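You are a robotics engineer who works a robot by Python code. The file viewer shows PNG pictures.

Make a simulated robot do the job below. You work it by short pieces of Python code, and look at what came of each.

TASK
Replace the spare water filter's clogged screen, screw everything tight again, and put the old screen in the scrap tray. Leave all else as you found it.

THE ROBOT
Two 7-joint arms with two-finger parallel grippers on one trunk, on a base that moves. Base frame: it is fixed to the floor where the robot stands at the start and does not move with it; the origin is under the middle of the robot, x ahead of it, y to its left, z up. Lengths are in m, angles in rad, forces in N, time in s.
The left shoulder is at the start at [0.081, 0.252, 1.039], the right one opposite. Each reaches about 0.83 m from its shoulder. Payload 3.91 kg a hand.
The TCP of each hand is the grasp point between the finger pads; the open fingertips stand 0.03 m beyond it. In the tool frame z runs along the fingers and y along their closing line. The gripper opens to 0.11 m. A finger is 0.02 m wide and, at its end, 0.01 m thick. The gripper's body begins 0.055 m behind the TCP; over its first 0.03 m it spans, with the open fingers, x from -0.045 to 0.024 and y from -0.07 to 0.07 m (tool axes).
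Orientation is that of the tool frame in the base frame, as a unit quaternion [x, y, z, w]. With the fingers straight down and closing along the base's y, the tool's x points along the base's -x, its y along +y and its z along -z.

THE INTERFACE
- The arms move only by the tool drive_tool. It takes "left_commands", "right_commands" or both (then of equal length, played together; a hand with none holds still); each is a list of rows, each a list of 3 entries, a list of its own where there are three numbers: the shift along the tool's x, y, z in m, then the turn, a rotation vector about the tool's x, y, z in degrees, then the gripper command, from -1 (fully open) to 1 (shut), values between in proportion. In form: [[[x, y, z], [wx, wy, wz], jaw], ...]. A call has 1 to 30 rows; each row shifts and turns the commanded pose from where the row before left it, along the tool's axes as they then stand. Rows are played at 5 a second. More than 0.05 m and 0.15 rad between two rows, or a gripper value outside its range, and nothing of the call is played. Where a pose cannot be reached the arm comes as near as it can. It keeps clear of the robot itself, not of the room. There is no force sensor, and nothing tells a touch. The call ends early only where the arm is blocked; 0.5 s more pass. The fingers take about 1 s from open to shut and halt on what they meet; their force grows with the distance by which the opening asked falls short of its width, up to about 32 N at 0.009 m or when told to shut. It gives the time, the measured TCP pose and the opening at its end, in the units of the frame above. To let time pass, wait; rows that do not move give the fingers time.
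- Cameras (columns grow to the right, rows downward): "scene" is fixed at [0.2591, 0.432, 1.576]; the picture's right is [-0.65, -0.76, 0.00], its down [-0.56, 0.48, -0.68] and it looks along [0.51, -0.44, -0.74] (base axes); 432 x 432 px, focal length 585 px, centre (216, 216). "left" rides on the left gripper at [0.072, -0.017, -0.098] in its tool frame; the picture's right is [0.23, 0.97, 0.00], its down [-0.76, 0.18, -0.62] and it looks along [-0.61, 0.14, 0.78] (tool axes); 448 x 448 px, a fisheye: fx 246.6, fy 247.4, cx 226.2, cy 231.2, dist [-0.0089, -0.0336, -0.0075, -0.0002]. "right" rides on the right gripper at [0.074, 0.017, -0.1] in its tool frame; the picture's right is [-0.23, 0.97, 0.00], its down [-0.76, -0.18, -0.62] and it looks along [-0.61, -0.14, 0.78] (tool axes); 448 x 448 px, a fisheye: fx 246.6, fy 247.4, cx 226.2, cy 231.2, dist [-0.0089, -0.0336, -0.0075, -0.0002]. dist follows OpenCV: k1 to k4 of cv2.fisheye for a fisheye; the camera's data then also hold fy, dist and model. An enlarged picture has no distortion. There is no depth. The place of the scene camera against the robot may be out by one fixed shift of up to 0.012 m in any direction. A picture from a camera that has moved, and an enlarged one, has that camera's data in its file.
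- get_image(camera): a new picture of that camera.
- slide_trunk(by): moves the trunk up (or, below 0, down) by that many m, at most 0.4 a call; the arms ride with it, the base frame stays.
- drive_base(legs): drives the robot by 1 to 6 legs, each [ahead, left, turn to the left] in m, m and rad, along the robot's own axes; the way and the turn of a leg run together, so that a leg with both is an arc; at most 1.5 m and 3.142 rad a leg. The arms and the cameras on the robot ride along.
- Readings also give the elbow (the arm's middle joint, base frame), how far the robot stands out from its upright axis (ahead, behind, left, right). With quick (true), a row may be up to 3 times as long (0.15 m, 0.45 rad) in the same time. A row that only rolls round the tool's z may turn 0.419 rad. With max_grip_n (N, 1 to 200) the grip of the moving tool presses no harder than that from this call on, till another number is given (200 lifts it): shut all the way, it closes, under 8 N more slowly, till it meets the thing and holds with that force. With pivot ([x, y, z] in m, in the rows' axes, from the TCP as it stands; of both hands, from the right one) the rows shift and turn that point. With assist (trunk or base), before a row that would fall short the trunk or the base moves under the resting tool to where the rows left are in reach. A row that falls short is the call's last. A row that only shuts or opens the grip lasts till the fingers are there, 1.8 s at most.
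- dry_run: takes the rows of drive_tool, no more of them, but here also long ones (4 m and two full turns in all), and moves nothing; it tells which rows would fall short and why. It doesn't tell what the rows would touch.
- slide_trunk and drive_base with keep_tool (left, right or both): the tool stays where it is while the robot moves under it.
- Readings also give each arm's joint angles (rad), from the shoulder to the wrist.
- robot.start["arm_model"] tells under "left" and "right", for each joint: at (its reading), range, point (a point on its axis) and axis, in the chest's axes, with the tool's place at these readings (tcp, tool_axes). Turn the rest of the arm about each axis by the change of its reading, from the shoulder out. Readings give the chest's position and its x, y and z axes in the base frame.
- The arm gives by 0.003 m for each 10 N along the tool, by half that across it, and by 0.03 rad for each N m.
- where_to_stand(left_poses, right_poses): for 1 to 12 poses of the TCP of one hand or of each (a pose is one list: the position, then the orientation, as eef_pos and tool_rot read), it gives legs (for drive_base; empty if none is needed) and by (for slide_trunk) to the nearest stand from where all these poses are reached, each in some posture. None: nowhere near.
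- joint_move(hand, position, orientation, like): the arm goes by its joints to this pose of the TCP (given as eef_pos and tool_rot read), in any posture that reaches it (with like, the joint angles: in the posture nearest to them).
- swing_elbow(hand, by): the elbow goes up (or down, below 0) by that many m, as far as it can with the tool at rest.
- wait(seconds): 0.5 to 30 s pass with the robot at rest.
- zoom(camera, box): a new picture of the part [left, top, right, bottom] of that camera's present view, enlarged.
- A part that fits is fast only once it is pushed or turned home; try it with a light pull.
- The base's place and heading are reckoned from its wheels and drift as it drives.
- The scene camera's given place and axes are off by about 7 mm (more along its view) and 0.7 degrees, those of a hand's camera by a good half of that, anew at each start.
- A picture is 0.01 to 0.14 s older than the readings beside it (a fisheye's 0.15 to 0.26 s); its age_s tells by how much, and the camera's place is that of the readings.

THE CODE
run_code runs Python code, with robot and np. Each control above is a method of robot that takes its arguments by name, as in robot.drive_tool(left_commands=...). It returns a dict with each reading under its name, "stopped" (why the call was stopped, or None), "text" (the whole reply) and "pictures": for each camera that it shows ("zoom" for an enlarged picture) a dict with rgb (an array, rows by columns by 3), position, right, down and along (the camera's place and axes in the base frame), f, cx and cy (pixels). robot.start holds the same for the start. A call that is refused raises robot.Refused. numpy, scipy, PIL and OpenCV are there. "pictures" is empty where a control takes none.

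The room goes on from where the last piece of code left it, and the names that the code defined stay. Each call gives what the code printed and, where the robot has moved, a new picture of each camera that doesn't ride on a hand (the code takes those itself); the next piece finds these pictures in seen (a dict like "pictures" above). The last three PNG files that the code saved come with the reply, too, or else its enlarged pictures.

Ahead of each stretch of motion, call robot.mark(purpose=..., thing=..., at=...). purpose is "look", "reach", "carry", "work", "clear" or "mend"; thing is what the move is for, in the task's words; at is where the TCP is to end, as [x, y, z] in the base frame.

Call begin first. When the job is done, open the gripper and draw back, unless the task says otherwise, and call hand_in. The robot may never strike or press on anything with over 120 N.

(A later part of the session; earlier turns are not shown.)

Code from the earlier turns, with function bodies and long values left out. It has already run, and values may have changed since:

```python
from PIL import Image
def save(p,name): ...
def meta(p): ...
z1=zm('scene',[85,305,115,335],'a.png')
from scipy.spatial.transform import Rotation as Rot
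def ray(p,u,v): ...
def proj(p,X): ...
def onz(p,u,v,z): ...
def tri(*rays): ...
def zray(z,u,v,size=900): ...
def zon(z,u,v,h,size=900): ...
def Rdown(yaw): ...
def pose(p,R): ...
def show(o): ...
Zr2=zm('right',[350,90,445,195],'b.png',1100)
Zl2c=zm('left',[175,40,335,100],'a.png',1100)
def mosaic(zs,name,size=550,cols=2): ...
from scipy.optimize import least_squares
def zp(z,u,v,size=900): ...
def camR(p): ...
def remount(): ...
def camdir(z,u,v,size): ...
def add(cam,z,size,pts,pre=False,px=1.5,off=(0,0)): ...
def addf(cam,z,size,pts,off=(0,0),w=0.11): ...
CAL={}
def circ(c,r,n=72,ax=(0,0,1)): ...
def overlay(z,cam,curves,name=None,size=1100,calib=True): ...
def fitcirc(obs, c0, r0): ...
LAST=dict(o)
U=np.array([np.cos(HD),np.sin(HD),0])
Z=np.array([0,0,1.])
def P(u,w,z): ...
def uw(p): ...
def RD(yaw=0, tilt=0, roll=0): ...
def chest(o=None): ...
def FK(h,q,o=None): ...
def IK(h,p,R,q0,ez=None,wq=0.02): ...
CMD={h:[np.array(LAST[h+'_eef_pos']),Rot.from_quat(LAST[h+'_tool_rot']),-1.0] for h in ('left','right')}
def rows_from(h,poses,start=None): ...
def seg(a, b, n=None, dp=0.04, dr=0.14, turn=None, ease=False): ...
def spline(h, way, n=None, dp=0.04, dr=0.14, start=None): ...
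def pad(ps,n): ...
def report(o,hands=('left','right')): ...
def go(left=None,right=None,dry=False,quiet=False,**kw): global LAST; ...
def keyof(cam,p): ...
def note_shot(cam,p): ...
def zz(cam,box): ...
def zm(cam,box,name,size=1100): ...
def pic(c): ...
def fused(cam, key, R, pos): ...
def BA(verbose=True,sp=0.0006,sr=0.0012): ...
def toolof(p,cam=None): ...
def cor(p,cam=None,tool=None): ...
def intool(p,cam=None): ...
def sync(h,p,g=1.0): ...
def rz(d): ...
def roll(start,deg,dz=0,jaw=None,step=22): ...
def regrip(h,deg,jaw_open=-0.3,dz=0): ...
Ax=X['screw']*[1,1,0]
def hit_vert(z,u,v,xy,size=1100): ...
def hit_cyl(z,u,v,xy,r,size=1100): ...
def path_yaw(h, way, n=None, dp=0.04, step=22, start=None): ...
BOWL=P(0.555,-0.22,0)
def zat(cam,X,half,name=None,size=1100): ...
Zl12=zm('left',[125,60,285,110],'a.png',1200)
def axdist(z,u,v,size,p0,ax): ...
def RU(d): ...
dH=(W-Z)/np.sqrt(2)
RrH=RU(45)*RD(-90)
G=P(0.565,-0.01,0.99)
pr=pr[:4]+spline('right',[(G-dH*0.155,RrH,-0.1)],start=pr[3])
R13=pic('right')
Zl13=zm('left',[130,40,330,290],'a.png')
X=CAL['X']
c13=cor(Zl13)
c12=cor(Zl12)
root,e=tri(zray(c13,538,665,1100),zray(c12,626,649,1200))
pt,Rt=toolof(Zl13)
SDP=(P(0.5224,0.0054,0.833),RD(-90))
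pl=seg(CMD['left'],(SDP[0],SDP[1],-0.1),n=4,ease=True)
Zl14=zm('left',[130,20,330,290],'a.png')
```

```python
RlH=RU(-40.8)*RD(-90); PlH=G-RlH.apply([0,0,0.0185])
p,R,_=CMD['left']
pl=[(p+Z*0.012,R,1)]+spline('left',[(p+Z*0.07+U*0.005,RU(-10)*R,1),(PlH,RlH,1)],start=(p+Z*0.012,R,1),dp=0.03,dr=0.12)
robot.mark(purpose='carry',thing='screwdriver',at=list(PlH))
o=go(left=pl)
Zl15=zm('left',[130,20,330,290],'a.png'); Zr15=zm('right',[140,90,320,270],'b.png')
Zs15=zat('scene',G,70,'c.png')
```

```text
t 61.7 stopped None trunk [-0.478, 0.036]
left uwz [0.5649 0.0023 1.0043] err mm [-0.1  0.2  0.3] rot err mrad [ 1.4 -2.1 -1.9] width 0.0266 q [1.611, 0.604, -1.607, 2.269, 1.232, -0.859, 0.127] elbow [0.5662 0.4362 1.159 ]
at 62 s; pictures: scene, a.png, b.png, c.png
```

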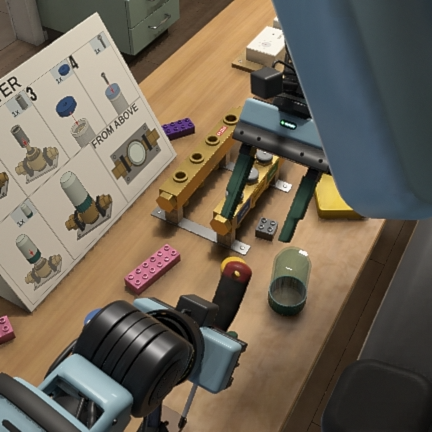

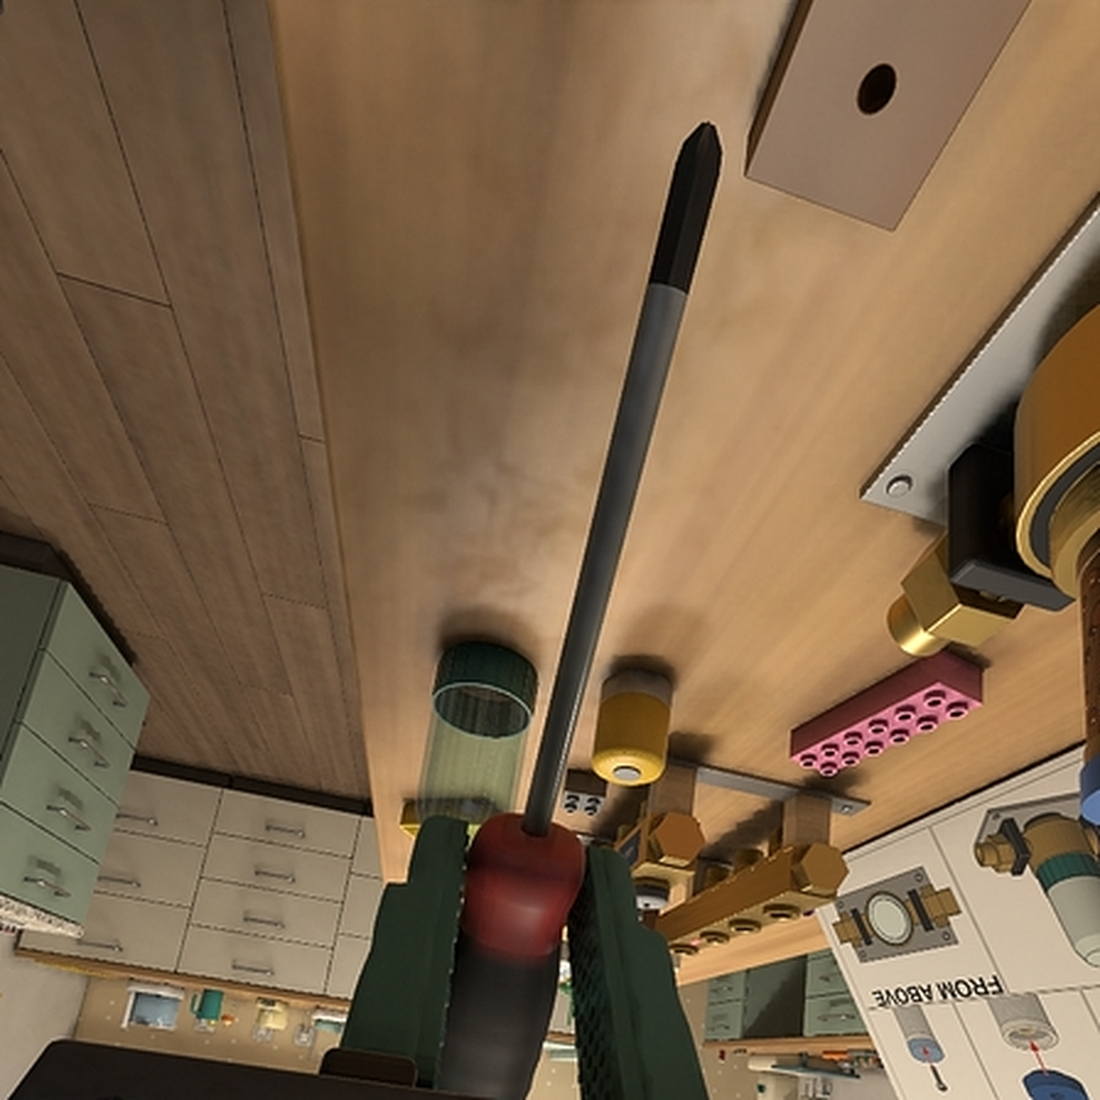

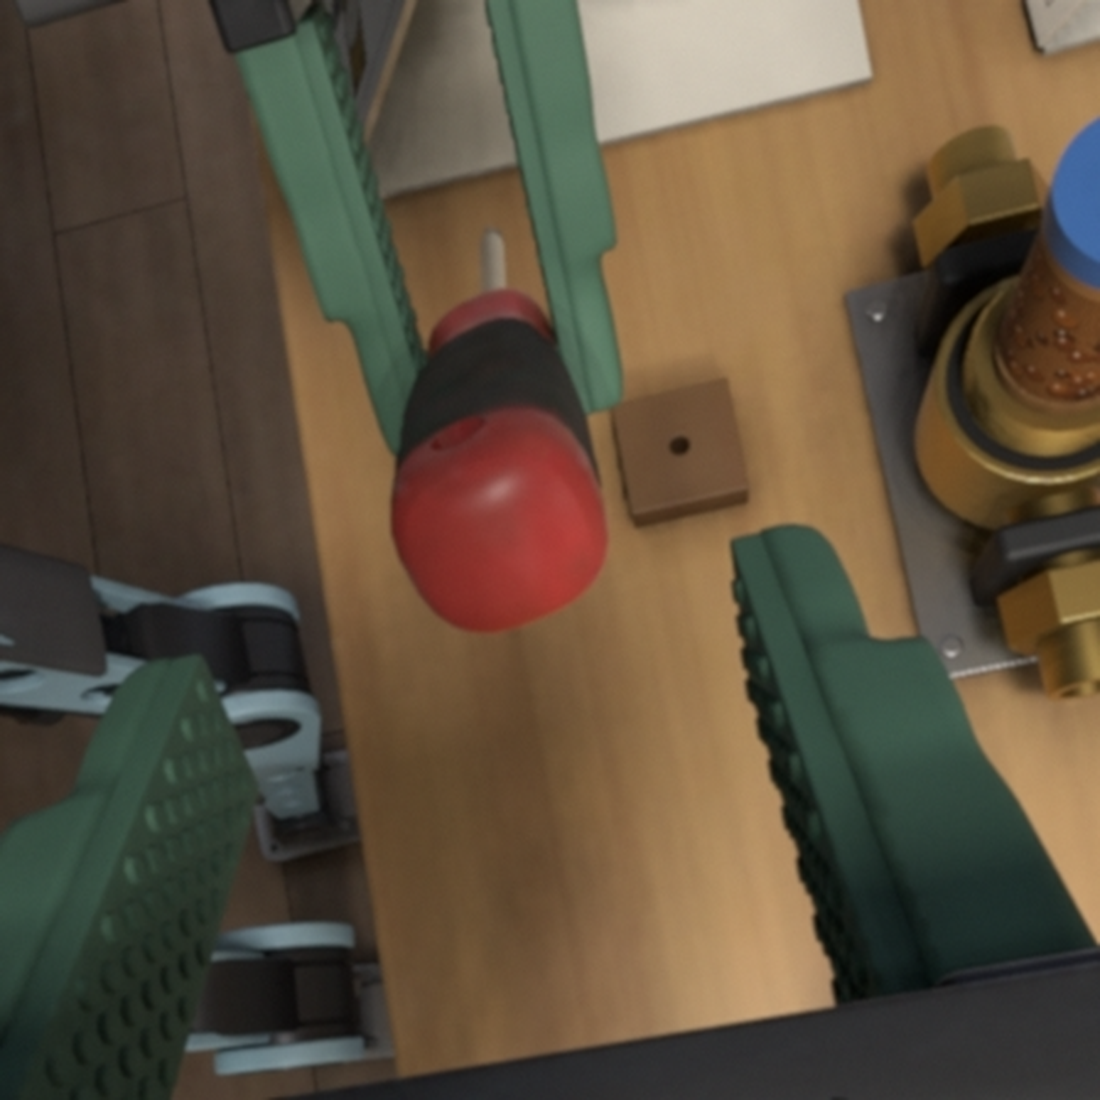

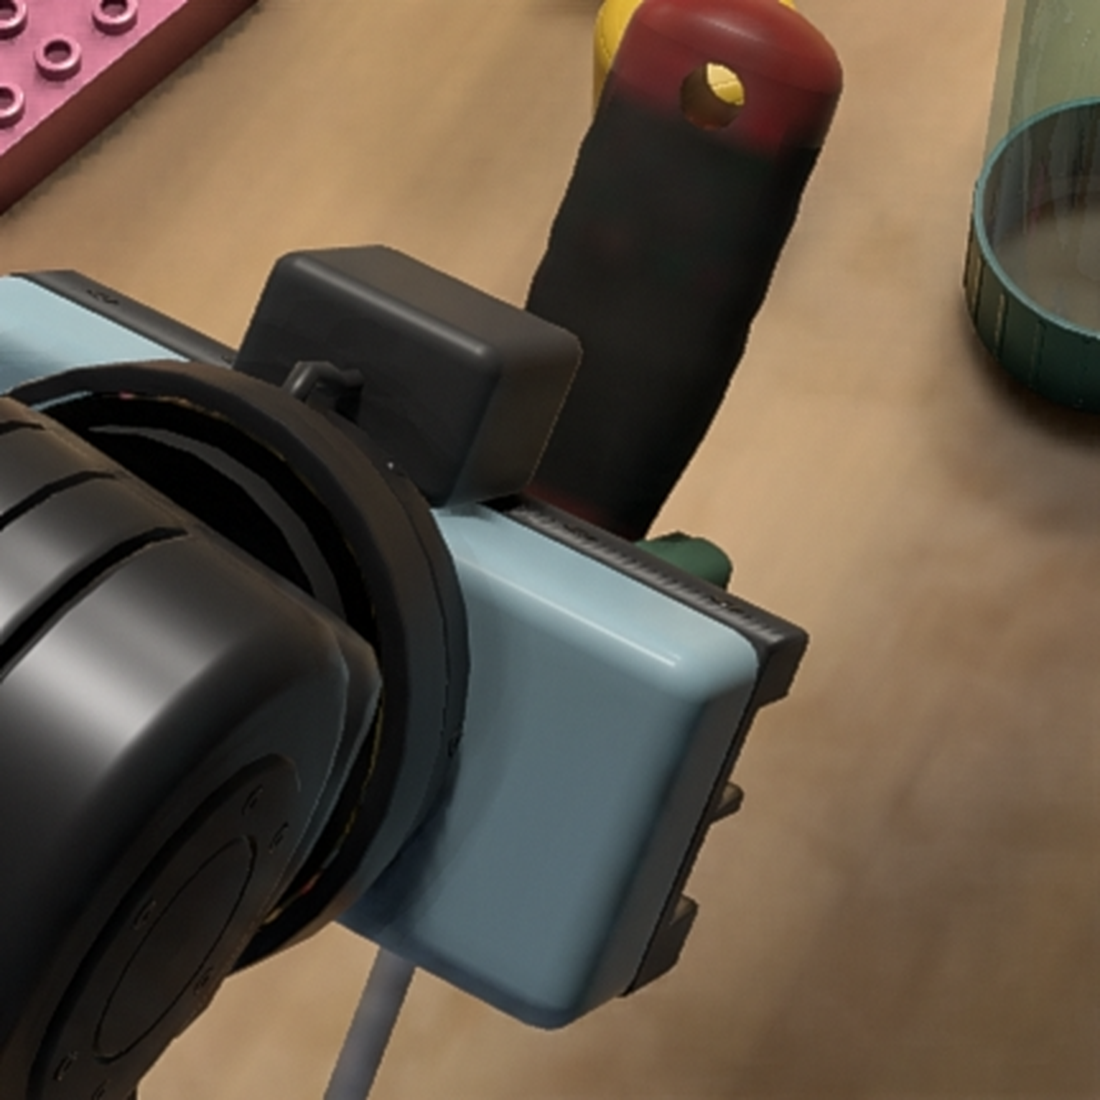

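```python
add('left',Zl14,1100,dict(hole=(951,813),bNL=(921,697),bFR=(974,904),bNR=(819,870),boltR=(979,1085)))
add('left',Zl15,1100,dict(hole=(876,89),bFR=(893,231),bNR=(748,176),boltR=(899,486),yel=(627,773),pk1=(810,764),pk6=(936,699),pk7=(828,770)))
add('right',Zr15,1100,dict(hole=(680,445),boltL=(877,313),boltR=(952,646),bFL=(727,379),bNL=(612,405),cardR=(871,78)),px=2)
BA(); X=CAL['X']
cl=cor(Zl15); cr=cor(Zr15); cs=cor(Zs15)
tipw,e=tri(zray(cl,708,122,1100),zray(cr,492,228,1100)); print('tip',uw(tipw),e)
holew,e=tri(zray(cs,712,96,1100),zray(cr,458,434,1100)); print('hole',uw(holew),e)
ptl,Rtl=toolof(Zl15); p14,R14=toolof(Zl14)
print('tip in tool',Rtl.inv().apply(tipw-ptl),R14.inv().apply(X['tip']-p14),'hole',Rtl.inv().apply(holew-ptl),R14.inv().apply(X['sdhole']-p14))
t=intool(Zl15)
def hit_plane(z,u,v,p0,n,size=1100):
    o_,d_=zray(z,u,v,size); n=np.array(n,float); return o_+d_*((np.array(p0)-o_)@n)/(d_@n)
for uv in ((708,122),(666,286),(536,830)): print(zray(t,*uv,1100), hit_plane(t,*uv,[0,0,0.022],[0,0,1]))
```

```text
rms 0.8633407325122526 fing [0.3 1.5 1.1 0.7 0.6 0.8 0.7 3.6 1.  0.9 0.8 0.4 1.3 0.5 0.2 0.5 1. ]
[]
left [ 0.0005 -0.0054 -0.0137  0.0027  0.0048 -0.0011] [0.0003 0.0007 0.0007 0.0016 0.0015 0.0013]
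right [ 0.0047  0.0046  0.0004  0.0027  0.0035 -0.0001] [0.0002 0.0007 0.0008 0.0016 0.0012 0.0012]
scene [ 0.007  -0.005   0.014   0.007   0.0024 -0.0094] [0.0019 0.002  0.0014 0.0021 0.0021 0.0017]
base [ 0.0028  0.0022 -0.0019] finger [0.0096 0.0009 0.0278]
screw [0.7107 0.0206 0.9485] [0.0003 0.0003 0.0009]
hole [0.6054 0.0454 0.8152] [0.0003 0.0003 0.0009]
boltL [0.6796 0.0804 0.8072] [0.0004 0.0004 0.001 ]
tip [0.5618 0.077  0.906 ] [0.0007053898503485232, 0.000705389850348533]
hole [ 0.563  -0.0538  1.0517] [0.0002665785086890377, 0.0002665785086890868]
tip in tool [ 0.118  -0.0014  0.0251] [ 0.1182 -0.0003  0.0248] hole [-0.0761  0.0001 -0.0003] [-0.0724  0.0002 -0.0007]
(array([ 0.0847, -0.0187, -0.1054]), array([0.2446, 0.122 , 0.9619])) [ 0.1171 -0.0025  0.022 ]
(array([ 0.0847, -0.0187, -0.1054]), array([0.1328, 0.126 , 0.9831])) [ 0.102  -0.0023  0.022 ]
(array([ 0.0847, -0.0187, -0.1054]), array([-0.4817,  0.1318,  0.8664])) [0.0139 0.0007 0.022 ]
at 62 s; pictures: none, as the robot has not moved
```

```python
def fitaxis(pairs,points,p0,d0):
    # pairs: (z,size,(u1,v1),(u2,v2)) opposite outline points; points: (X,weight) on the axis
    d0=np.array(d0)/np.linalg.norm(d0); e1=np.cross(d0,[0.3,0.5,0.1]); e1/=np.linalg.norm(e1); e2=np.cross(d0,e1)
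    def mk(x): d=d0+x[2]*e1+x[3]*e2; return p0+x[0]*e1+x[1]*e2, d/np.linalg.norm(d)
    def sd_(z,size,uv,p,d):
        o_,r=zray(z,*uv,size); n=np.cross(d,r); n/=np.linalg.norm(n); return (o_-p)@n
    def f(x):
        p,d=mk(x); r=[(sd_(z,s,a,p,d)+sd_(z,s,b,p,d))/2 for z,s,a,b in pairs]
        for Xp,w in points: r+=list(w*np.cross(Xp-p,d))
        return np.array(r)
    s=least_squares(f,np.zeros(4),x_scale=0.001); return (*mk(s.x),s.fun)
pairs=[(cs,1100,(606,85),(832,130)),(cs,1100,(550,240),(775,285)),(cs,1100,(372,960),(412,972)),(cs,1100,(326,1095),(367,1099)),
       (cr,1100,(392,515),(606,525)),(cr,1100,(431,345),(553,325)),(cr,1100,(482,270),(505,268)),
       (cl,1100,(648,285),(687,291)),(cl,1100,(524,815),(553,818)),(cl,1100,(470,860),(585,868)),(cl,1100,(440,1060),(541,1060))]
pa,da,r=fitaxis(pairs,[(tipw,1.0),(ptl+Rtl.apply([0.0,0.0,0.0175]),0.5)],G,dH); print(uw(pa),uw(da),r*1000)
sT=(tipw-pa)@da; print('tip s',sT,'hole s',(holew-pa)@da)
print('right hand now: ',uw(toolof(Zr15)[0]-CMD['right'][0]),uw((toolof(Zr15)[1]*CMD['right'][1].inv()).as_rotvec()))
```

```text
[ 0.5643 -0.0095  0.9905] [-0.02    0.7154 -0.6984] [ 0.4391  0.5254 -0.9625 -0.5843  0.1713  0.0161 -0.5766  0.805   0.8571
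  0.8212 -1.9332  0.0512 -0.0471 -0.0644  0.1732 -0.3812 -0.4287]
tip s 0.12093902341962134 hole s -0.0744004134537294
right hand now:  [-0.0006  0.0011  0.0017] [ 0.0008  0.0028 -0.0043]
at 62 s; pictures: none, as the robot has not moved
```

```python
def align(R,zdir):
    z0=R.apply([0,0,1]); v=np.cross(z0,zdir); return Rot.from_rotvec(v/np.linalg.norm(v)*np.arcsin(np.linalg.norm(v)))*R
Rg=align(RrH,da)
print(Rg.inv().apply(holew-pa))
# outline of the butt, cut by a plane across the handle
pts=[(392,510),(400,555),(420,590),(445,618),(470,630),(500,630),(540,616),(575,596),(598,572),(607,535),(600,490)]
for uv in pts:
    Xp=hit_plane(cr,*uv,pa-0.074*da,da); print(uv,np.round(Rg.inv().apply(Xp-pa)[:2]*1000,1))
```

```text
[ 0.0128 -0.0028 -0.0744]
(392, 510) [  3.8 -15.9]
(400, 555) [ -3.5 -16.8]
(420, 590) [-10.  -15.4]
(445, 618) [-15.7 -12.8]
(470, 630) [-18.7  -9.5]
(500, 630) [-19.9  -4.7]
(540, 616) [-19.1   2.2]
(575, 596) [-17.    8.4]
(598, 572) [-13.8  12.8]
(607, 535) [-8.1 15.4]
(600, 490) [-0.8 15.7]
at 62 s; pictures: none, as the robot has not moved
```

```python
sync('right',Zr15,0.6)
Rg=Rg*rz(-12); Pg=pa-0.049*da
pr=seg(CMD['right'],(Pg-0.075*da,Rg,-0.1),n=2)+seg((Pg-0.075*da,Rg,-0.1),(Pg,Rg,-0.1),n=4,ease=True)
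robot.mark(purpose='reach',thing='screwdriver',at=list(Pg))
o=go(right=pr)
Zr16=zm('right',[140,110,320,290],'b.png'); Zs16=zat('scene',G-0.04*dH,70,'c.png'); Zl16=zm('left',[160,190,290,320],'a.png')
```

```text
t 63.3 stopped None trunk [-0.478, 0.036]
right uwz [ 0.5661 -0.0447  1.0256] err mm [ 0.9 -0.2  0.9] rot err mrad [-4.3  1.9 -1.2] width 0.0604 q [1.758, 0.916, -1.735, 2.363, 1.529, -0.663, 2.737] elbow [ 0.5075 -0.4775  1.2016]
at 63 s; pictures: scene, b.png, c.png, a.png
```

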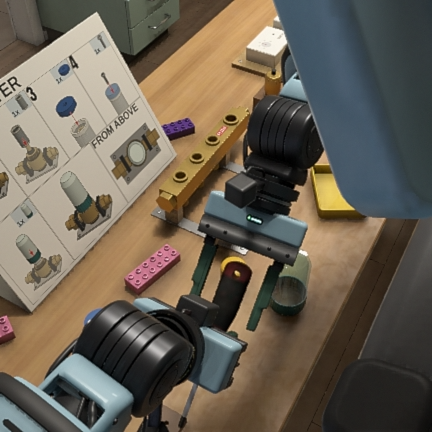

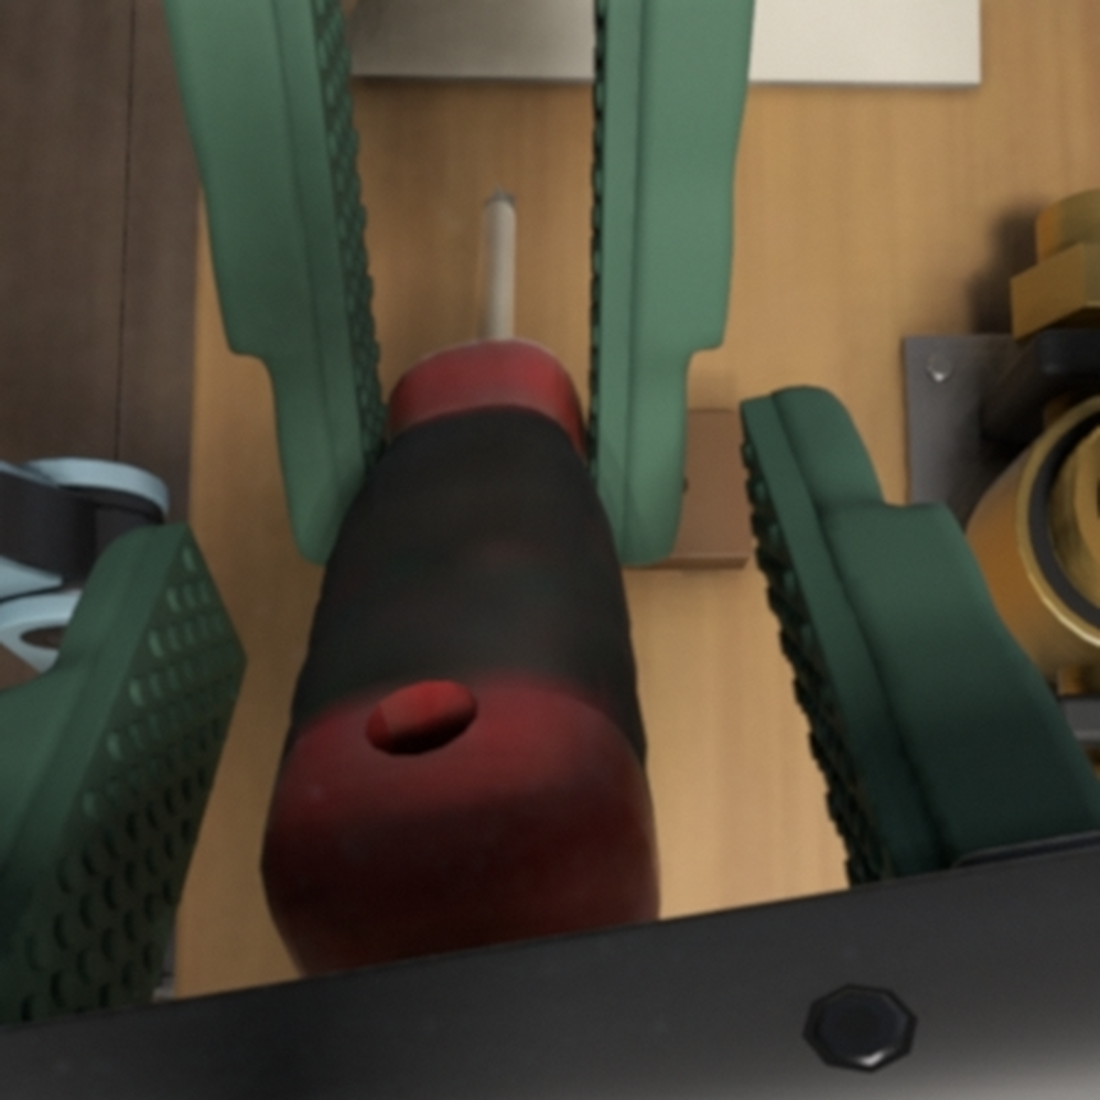

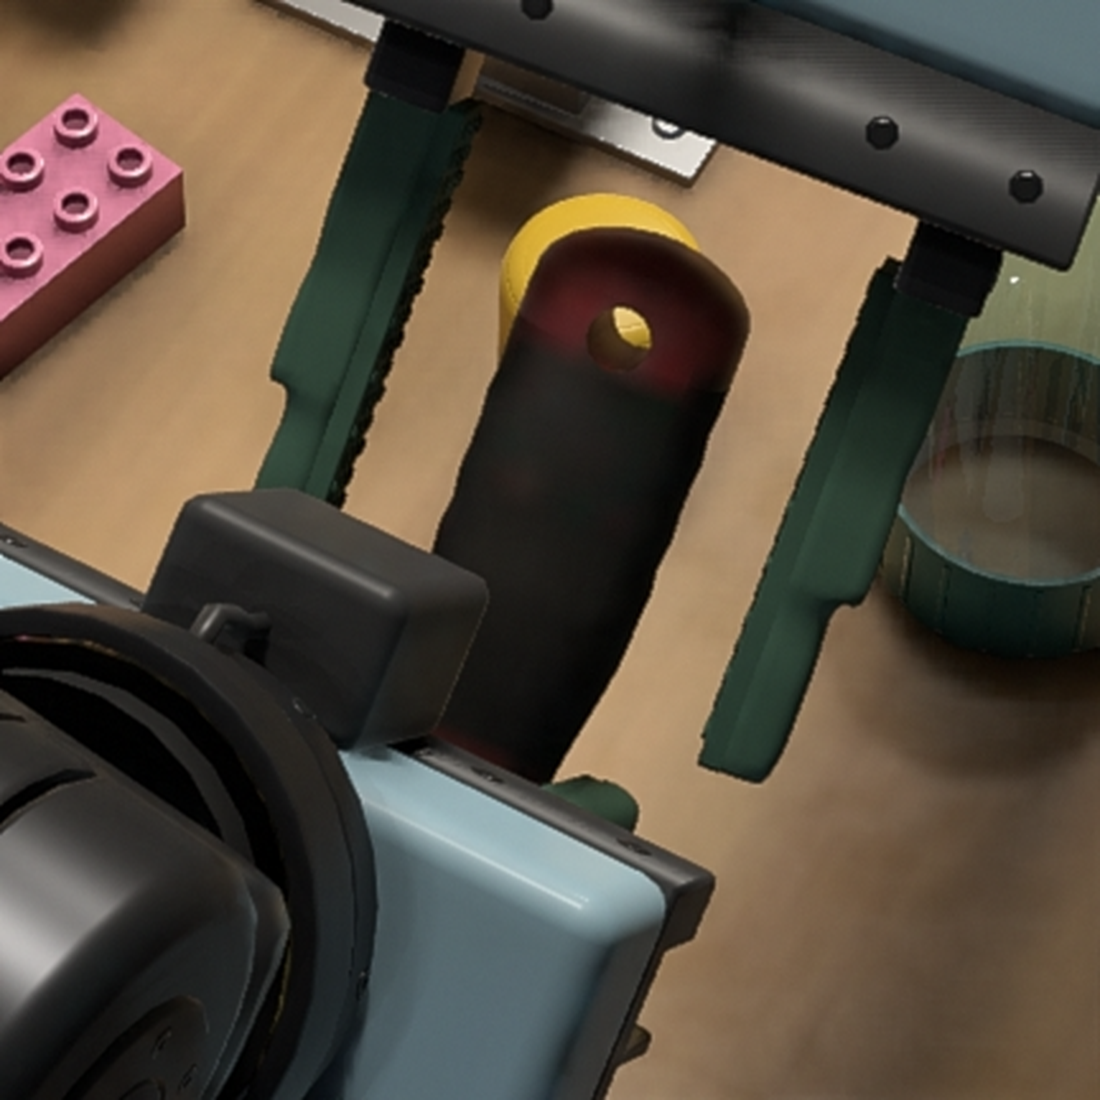

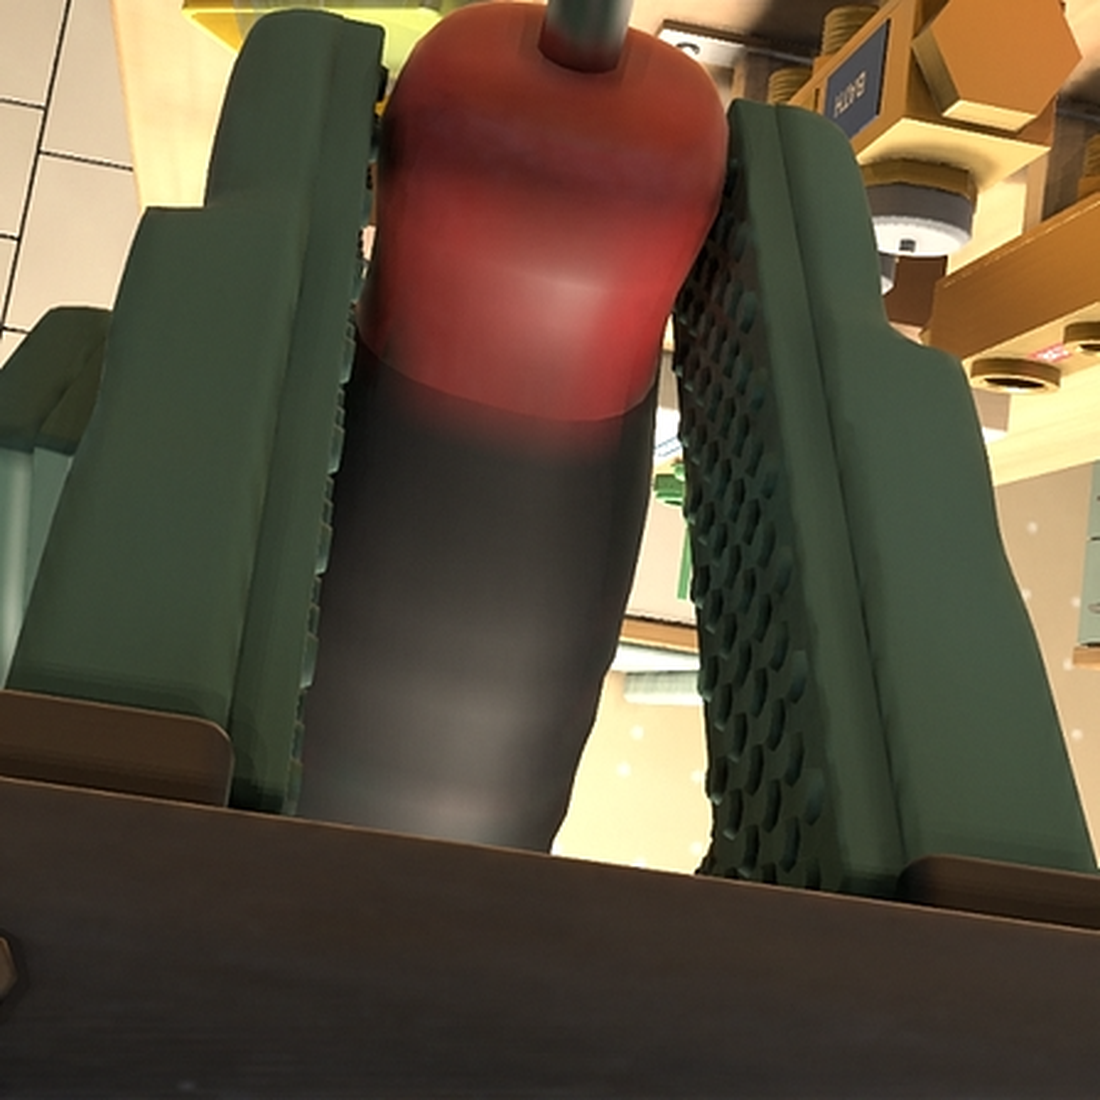

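```python
t=intool(Zr16); c16=cor(Zr16); cs16=cor(Zs16); pt,Rt=toolof(Zr16)
print('tip',hit_plane(t,501,188,[0,0,0.170],[0,0,1]),'by world',Rt.inv().apply(tipw-pt))
hw,e=tri(zray(c16,421,717,1100),zray(cs16,618,339,1100)); print('hole',Rt.inv().apply(hw-pt),e)
print('axis',Rt.inv().apply(pa-pt),Rt.inv().apply(da))
for a,b in (((322,590),(622,570)),((262,860),(659,880))): print(axdist(t,*a,1100,np.zeros(3),Z),axdist(t,*b,1100,np.zeros(3),Z))
```

```text
tip [-0.0003  0.0014  0.17  ] by world [ 0.0001 -0.0003  0.17  ]
hole [ 0.0145  0.0001 -0.0255] [0.0005873185775026135, 0.0005873185775025382]
axis [-0.0003 -0.0004  0.0491] [0.0035 0.0014 1.    ]
(np.float64(0.0094), np.float64(0.0156)) (np.float64(0.0165), np.float64(-0.0158))
(np.float64(-0.0301), np.float64(0.0156)) (np.float64(-0.0304), np.float64(-0.0157))
at 63 s; pictures: none, as the robot has not moved
```

```python
p,R,_=CMD['right']
o=go(right=[(p,R,1)])
def enh(z,name,size=900,gamma=0.45):
    a=np.asarray(z['rgb']).astype(float)/255; Image.fromarray((255*a**gamma).astype('uint8')).resize((size,size),Image.LANCZOS).save(name)
Zl17=zat('left',tipw-0.006*da,18); enh(Zl17,'a.png')
Zr17=zat('right',tipw,12); enh(Zr17,'b.png',gamma=0.8)
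cz=cor(z1,'scene'); Xs=CAL['X']['screw']
for uv in ((379,417),(484,395),(497,484),(392,505)):
    d=uw(zon(cz,*uv,Xs[2])-zon(cz,438,450,Xs[2])); print(d*1000,np.degrees(np.arctan2(d[1],d[0])))
```

```text
t 64.2 stopped None trunk [-0.478, 0.036]
right uwz [ 0.5658 -0.0448  1.0256] err mm [ 0.5 -0.3  0.9] rot err mrad [-2.2  3.5 -1.6] width 0.0314 q [1.758, 0.916, -1.735, 2.363, 1.529, -0.663, 2.737] elbow [ 0.5075 -0.4775  1.2016]
[ 3.091  -0.0776  0.    ] -1.4377640845812958
[-0.0281 -3.0896  0.    ] -90.52027806260315
[-3.1113  0.1162  0.    ] 177.86081044900493
[0.0279 3.0741 0.    ] 89.47972193739817
at 64 s; pictures: scene, a.png, b.png
```

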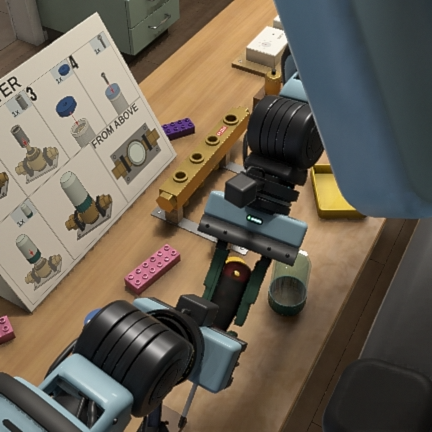

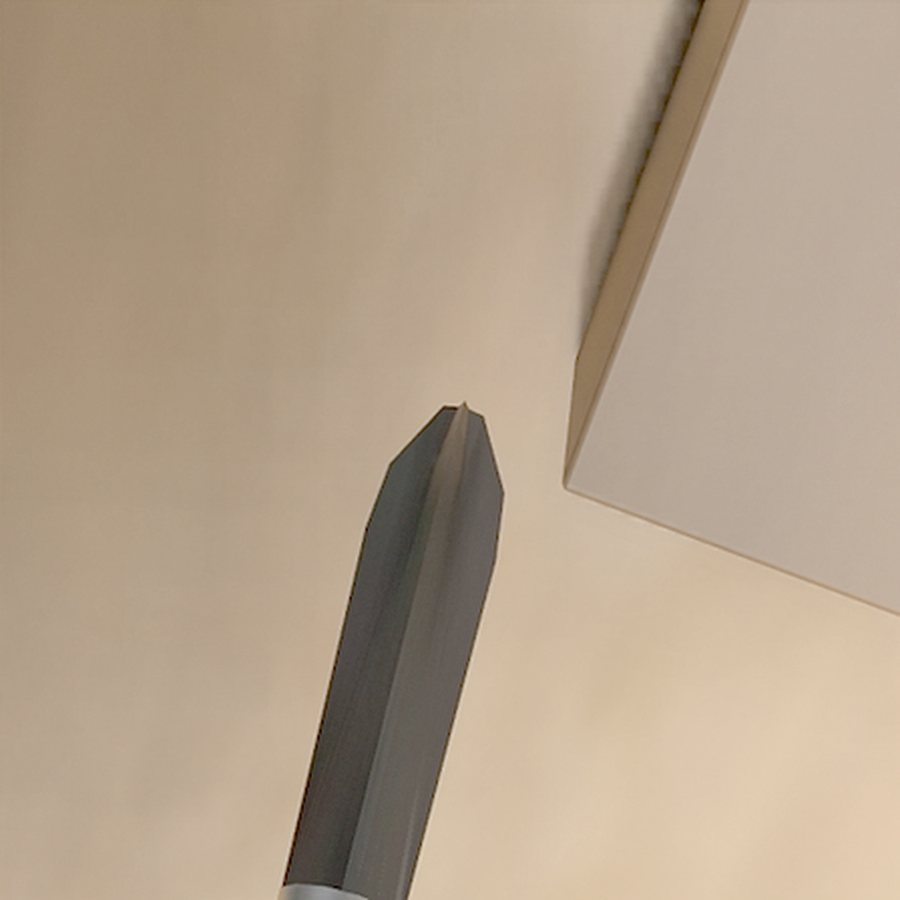

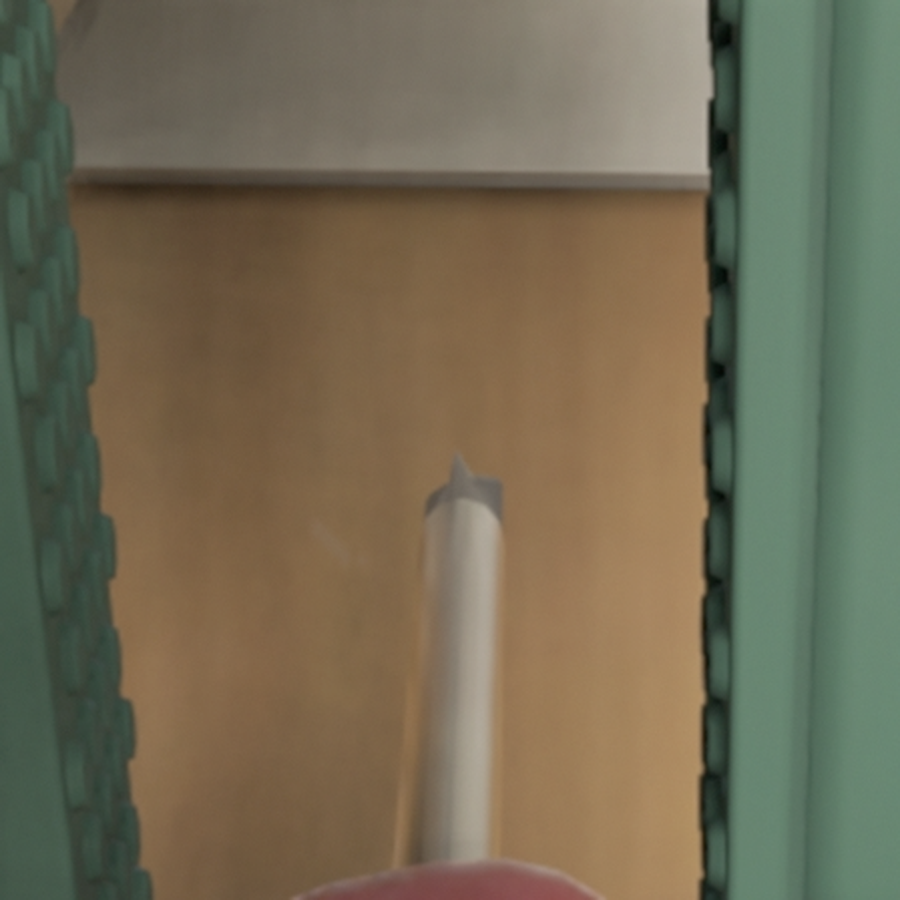

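```python
from scipy.spatial import cKDTree
def box(x,y,z,s=0.008):
    g=[np.linspace(a,b,max(2,int((b-a)/s)+2)) for a,b in (x,y,z)]
    M=np.array(np.meshgrid(*g)).reshape(3,-1).T
    on=np.zeros(len(M),bool)
    for i in range(3): on|=(M[:,i]==g[i][0])|(M[:,i]==g[i][-1])
    return M[on]
def handpts(h,jaw,w=None):
    w=w or 0.055*(1-jaw); sy=-1 if h=='left' else 1
    return np.vstack([box((-.01,.01),(w/2,w/2+.013),(-.055,.03)),box((-.01,.01),(-w/2-.013,-w/2),(-.055,.03)),box((-.045,.024),(-.07,.07),(-.105,-.055)),
        box((-.065,.04),(-.04,.04),(-.15,-.095)),box((.06,.11),(sy*.017-.022,sy*.017+.022),(-.145,-.09)),box((-.05,.05),(-.05,.05),(-.24,-.15))])
def cyl(c,r,z0,z1): return np.array([p for z in np.linspace(z0,z1,max(2,int((z1-z0)/0.008))) for p in circ([c[0],c[1],z],r,24)]+[[c[0],c[1],z1]])
def uwbox(u,w,z): return np.array([P(*p) for p in box(u,w,z)])
ENV={'card':np.array([P(0.522+(0.6575-0.522)*s,w,0.8+0.258*s) for s in np.linspace(0,1,30) for w in np.linspace(0.17,0.59,45)]+[P(0.71+(0.62-0.71)*s,w,0.8+0.19*s) for s in np.linspace(0,1,15) for w in np.linspace(0.16,0.59,45)]),
     'pram':np.array([P(0.77+0.136*s,w,0.8+0.258*s) for s in np.linspace(0,1,30) for w in np.linspace(0.155,0.58,45)]),
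     'filter':np.vstack([cyl(Ax,0.021,0.87,0.948),cyl(Ax,0.033,0.80,0.873),uwbox((0.69,0.73),(-0.065,0.105),(0.8,0.86))]),
     'bowl':cyl(BOWL,0.03,0.8,0.906),'yellow':cyl(CAL['X']['yel'],0.021,0.8,0.856),'block':uwbox((0.585,0.626),(0.025,0.066),(0.8,0.815))}
DRV=np.vstack([cyl([0,0],0.0157,-0.034,0.068),cyl([0,0],0.0032,0.068,0.170)])
def check(left=None,right=None,held={},skip=(),widths={},arms=True):
    ps={'left':left or [tuple(CMD['left'])],'right':right or [tuple(CMD['right'])]}; n=max(len(x) for x in ps.values()); ps={h:pad(x,n) for h,x in ps.items()}
    trees={k:cKDTree(v) for k,v in ENV.items() if k not in skip}; best={}; q={h:np.array(LAST[h+'_joint angles']) for h in ps}
    for i in range(n):
        C={}
        for h in ps:
            p,R,j=ps[h][i]; pts=handpts(h,j,widths.get(h) if j>0.9 else None)
            if h in held: pts=np.vstack([pts,held[h]])
            C[h]=R.apply(pts)+p
            for k,tr in trees.items():
                d=tr.query(C[h])[0].min()
                if d<best.get((h,k),(9,))[0]: best[(h,k)]=(round(float(d),3),i)
            d=C[h][:,2].min()-0.8
            if d<best.get((h,'table'),(9,))[0]: best[(h,'table')]=(round(float(d),3),i)
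            if h=='left' and arms and left:
                q[h],e1,e2,J=IK(h,p,R,q[h]); a=np.linspace(J[3],J[5],12); d=trees['card'].query(a)[0].min()-0.06
                if d<best.get(('forearm','card'),(9,))[0]: best[('forearm','card')]=(round(float(d),3),i)
        d=cKDTree(C['left']).query(C['right'])[0].min()
        if d<best.get('hands',(9,))[0]: best['hands']=(round(float(d),3),i)
    print({k:v for k,v in best.items() if v[0]<0.06})
Ax=CAL['X']['screw']*[1,1,0]; ZS=CAL['X']['screw'][2]; print(uw(Ax),ZS)
HAND={'left':tuple(CMD['left']),'right':tuple(CMD['right'])}
p,R,_=CMD['left']; zl_=R.apply([0,0,1])
pl=[(p,R,-0.1),(p-0.02*zl_,R,-0.1),(p-0.05*zl_,R,-0.1)]
WATCH=(P(0.605,0.05,0.965),RD(-20,35),-0.1)
pl+=spline('left',[(P(0.55,0.06,1.04),RU(-25)*RD(-65,10),-0.1),WATCH],start=pl[-1],dr=0.12)
pr=[tuple(CMD['right'])]*3+spline('right',[(P(0.62,-0.065,1.10),RU(24)*RD(-85),1),(P(0.685,-0.005,1.145),RU(5)*RD(-89),1),(Ax+Z*(ZS+0.170+0.012),RD(-91),1)],dp=0.03,dr=0.1)
print(len(pl),len(pr))
check(left=pl[3:],right=pr[3:],held={'right':DRV},widths={'right':0.031})
go(left=pl,right=pr,dry=True)
```

```text
[0.7107 0.0206 0.    ] 0.9485268736896825
14 12
{('left', 'card'): (0.044, 10), ('forearm', 'card'): (0.04, 10), ('right', 'filter'): (0.013, 10), 'hands': (0.031, 0)}
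14 rows: every row is in reach
at 64 s; pictures: scene
```

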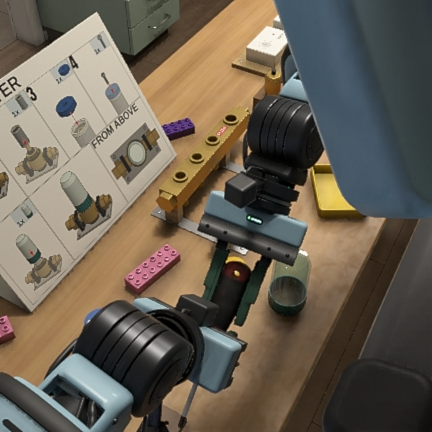

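```python
robot.mark(purpose='carry',thing='screwdriver',at=list(pr[-1][0]))
o=go(left=pl,right=pr)
Zl18=zat('left',Ax+Z*(ZS+0.005),30,'a.png'); Zr18=zat('right',Ax+Z*(ZS+0.005),22,'b.png'); Zs18=zat('scene',Ax+Z*(ZS+0.005),22,'c.png')
Zl18w=zz('left',[110,100,340,300]); Zr18w=zz('right',[150,60,300,210])
```

```text
t 67.9 stopped None trunk [-0.478, 0.036]
left uwz [0.6049 0.0492 0.9636] err mm [-0.1 -0.8 -1.4] rot err mrad [-2.4  2.5 -3.8] width 0.0604 q [1.536, 0.443, -1.693, 2.347, 0.583, -1.58, 1.559] elbow [0.5823 0.3886 1.1256]
right uwz [0.7118 0.0203 1.131 ] err mm [ 1.1 -0.4  0.5] rot err mrad [-0.5 -2.8 -4.8] width 0.0314 q [2.196, 0.188, -1.738, 1.517, 1.92, -1.496, 2.876] elbow [ 0.5957 -0.2683  1.3345]
at 68 s; pictures: scene, a.png, b.png, c.png
```

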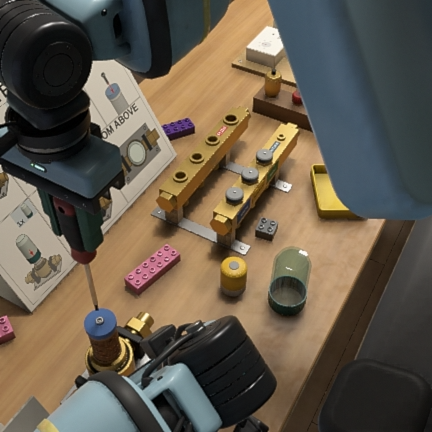

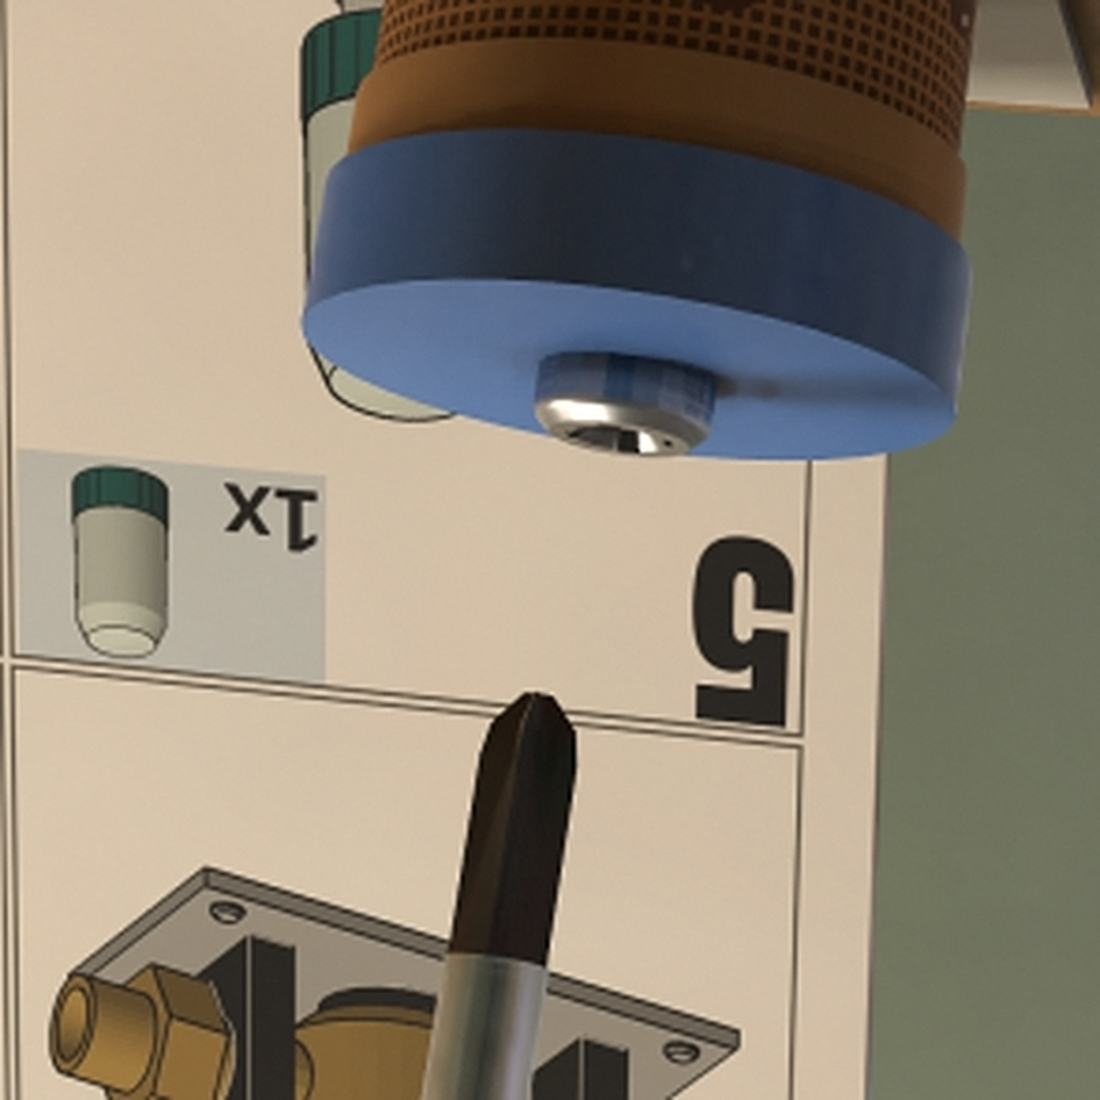

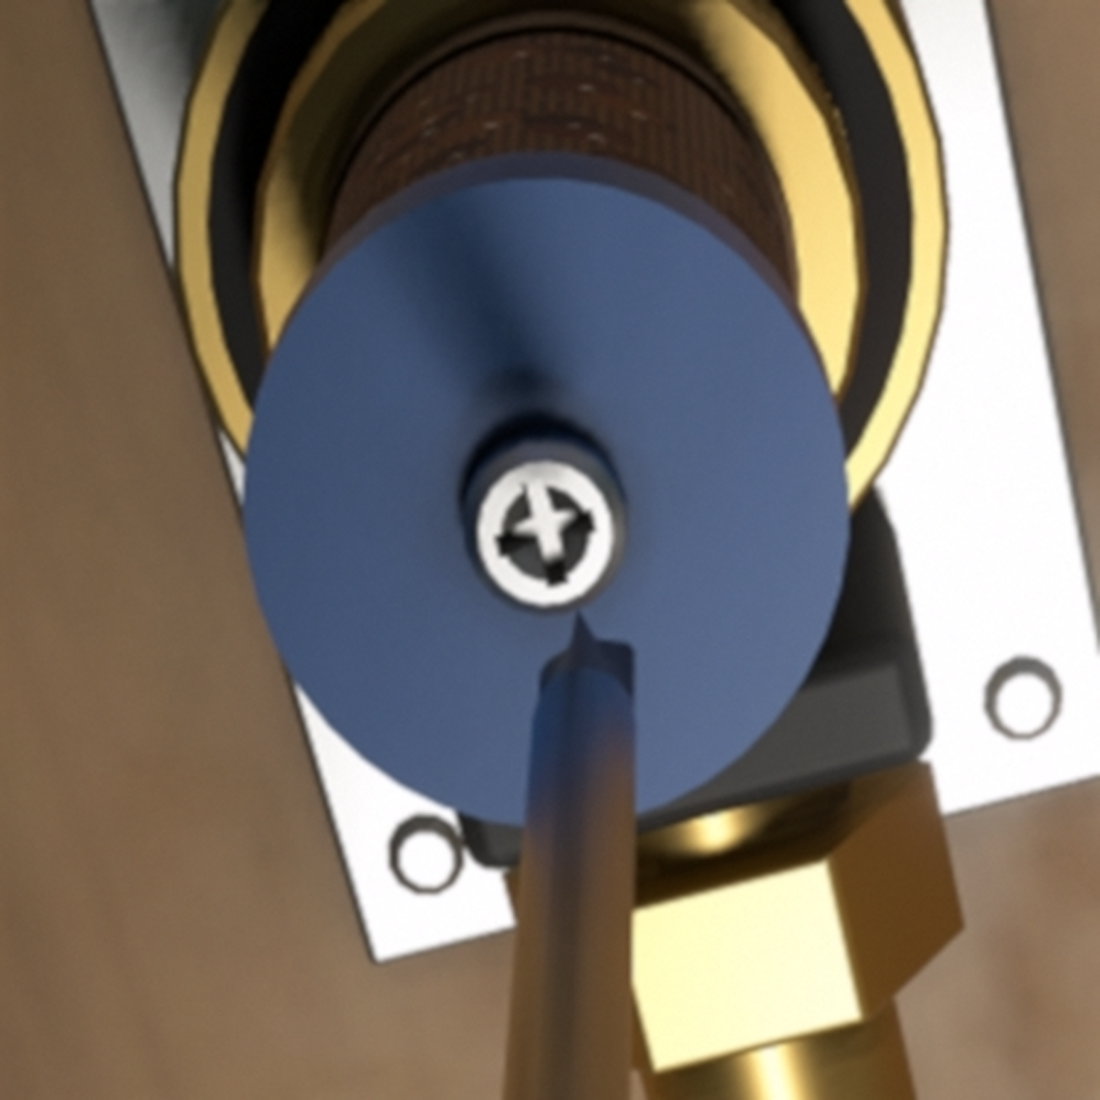

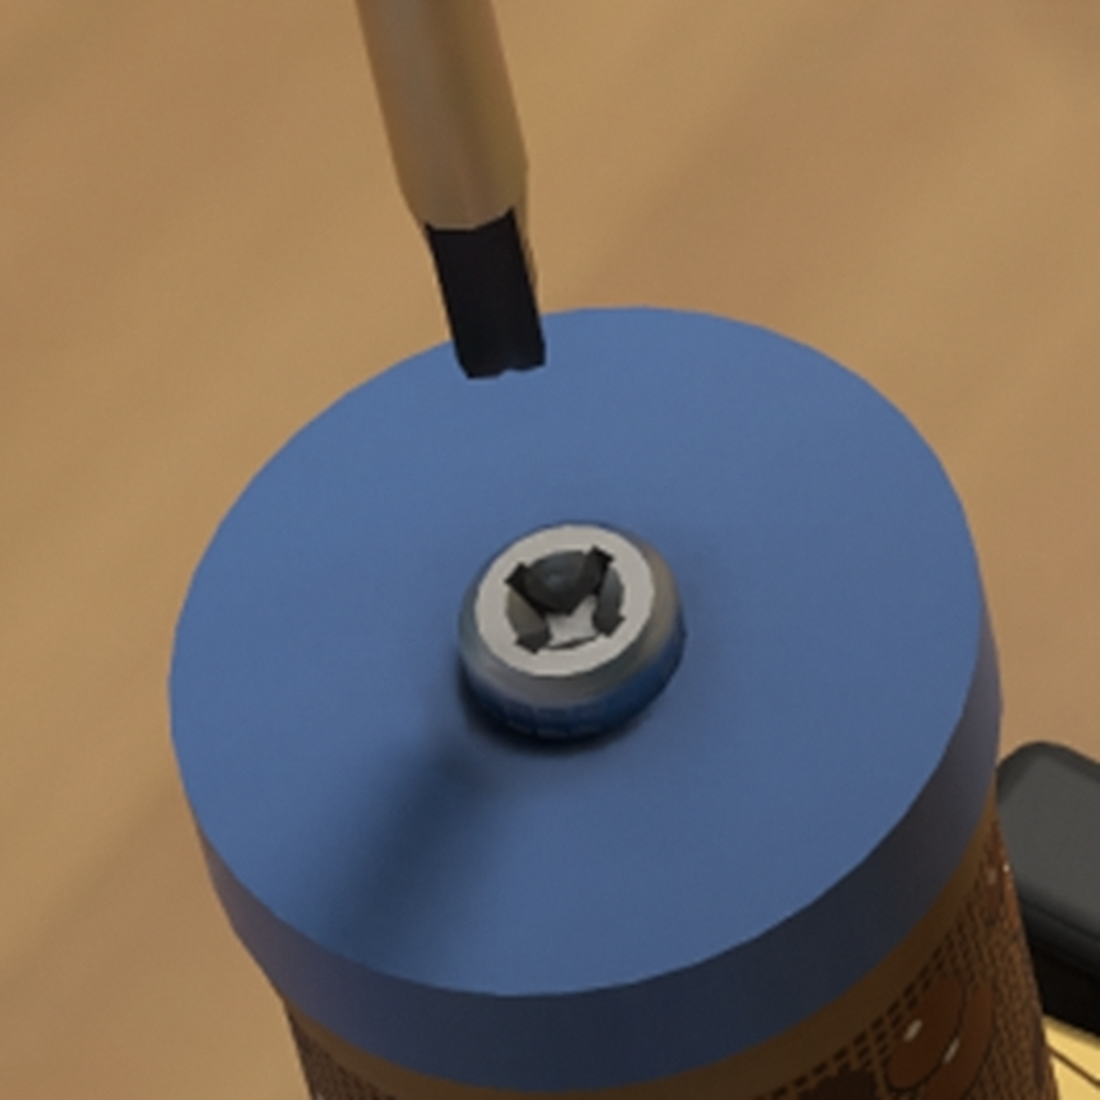

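```python
def anchor(z,u,v,Xp,size=1100):
    q=cor(z); o_,d_=zray(q,u,v,size); t=Xp-o_; t/=np.linalg.norm(t); v_=np.cross(d_,t); Rr=Rot.from_rotvec(v_)
    for k in ('right','down','along'): q[k]=Rr.apply(q[k])
    print('anchor mm',round(np.linalg.norm(v_)*np.linalg.norm(Xp-o_)*1000,2),end='; '); return q
SC=Ax+Z*ZS
al=anchor(Zl18,621,438,SC); ar=anchor(Zr18,545,533,SC); as_=anchor(Zs18,565,600,SC)
pt,Rt=toolof(Zr18)
pairs=[(al,1100,(448,955),(546,965)),(al,1100,(424,1090),(531,1099)),(al,1100,(481,750),(577,762)),
       (ar,1100,(528,750),(635,750)),(ar,1100,(505,1090),(630,1090)),(as_,1100,(398,175),(527,155)),(as_,1100,(360,20),(492,0))]
pa2,da2,r=fitaxis(pairs,[(pt,0.5)],SC,-Z); print(r*1000)
s_=axdist(al,536,692,1100,pa2,da2)[0]; tipw2=pa2+s_*da2
print('tip-screw',uw(tipw2-SC)*1000,'axis',uw(da2)); print('tip in tool',Rt.inv().apply(tipw2-pt),'axis in tool',Rt.inv().apply(da2))
print('tool-cmd',uw(pt-CMD['right'][0])*1000,uw((Rt*CMD['right'][1].inv()).as_rotvec())*1000)
print('tip in cmd',CMD['right'][1].inv().apply(tipw2-CMD['right'][0]))
```

```text
anchor mm 3.37; anchor mm 1.5; anchor mm 0.25; [ 0.2502  0.3129  0.0096  0.3491 -0.1055 -0.4107 -0.2093  0.0139 -0.0717
  0.0012]
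tip-screw [ 2.5563 -3.3614 15.397 ] axis [ 0.0083 -0.0179 -0.9998]
tip in tool [-0.0029  0.0012  0.1674] axis in tool [-0.0174  0.0064  0.9998]
tool-cmd [ 1.0224 -0.3409  0.7818] [-0.3329 -2.3061 -4.3506]
tip in cmd [-0.0033  0.0026  0.1666]
at 68 s; pictures: none, as the robot has not moved
```

```python
def sv(z,name,size=1100): Image.fromarray(np.asarray(z['rgb']).astype('uint8')).resize((size,size),Image.LANCZOS).save(name)
sv(Zl18w,'a.png'); sv(Zr18w,'b.png')
```

```text
at 68 s; pictures: a.png, b.png
```

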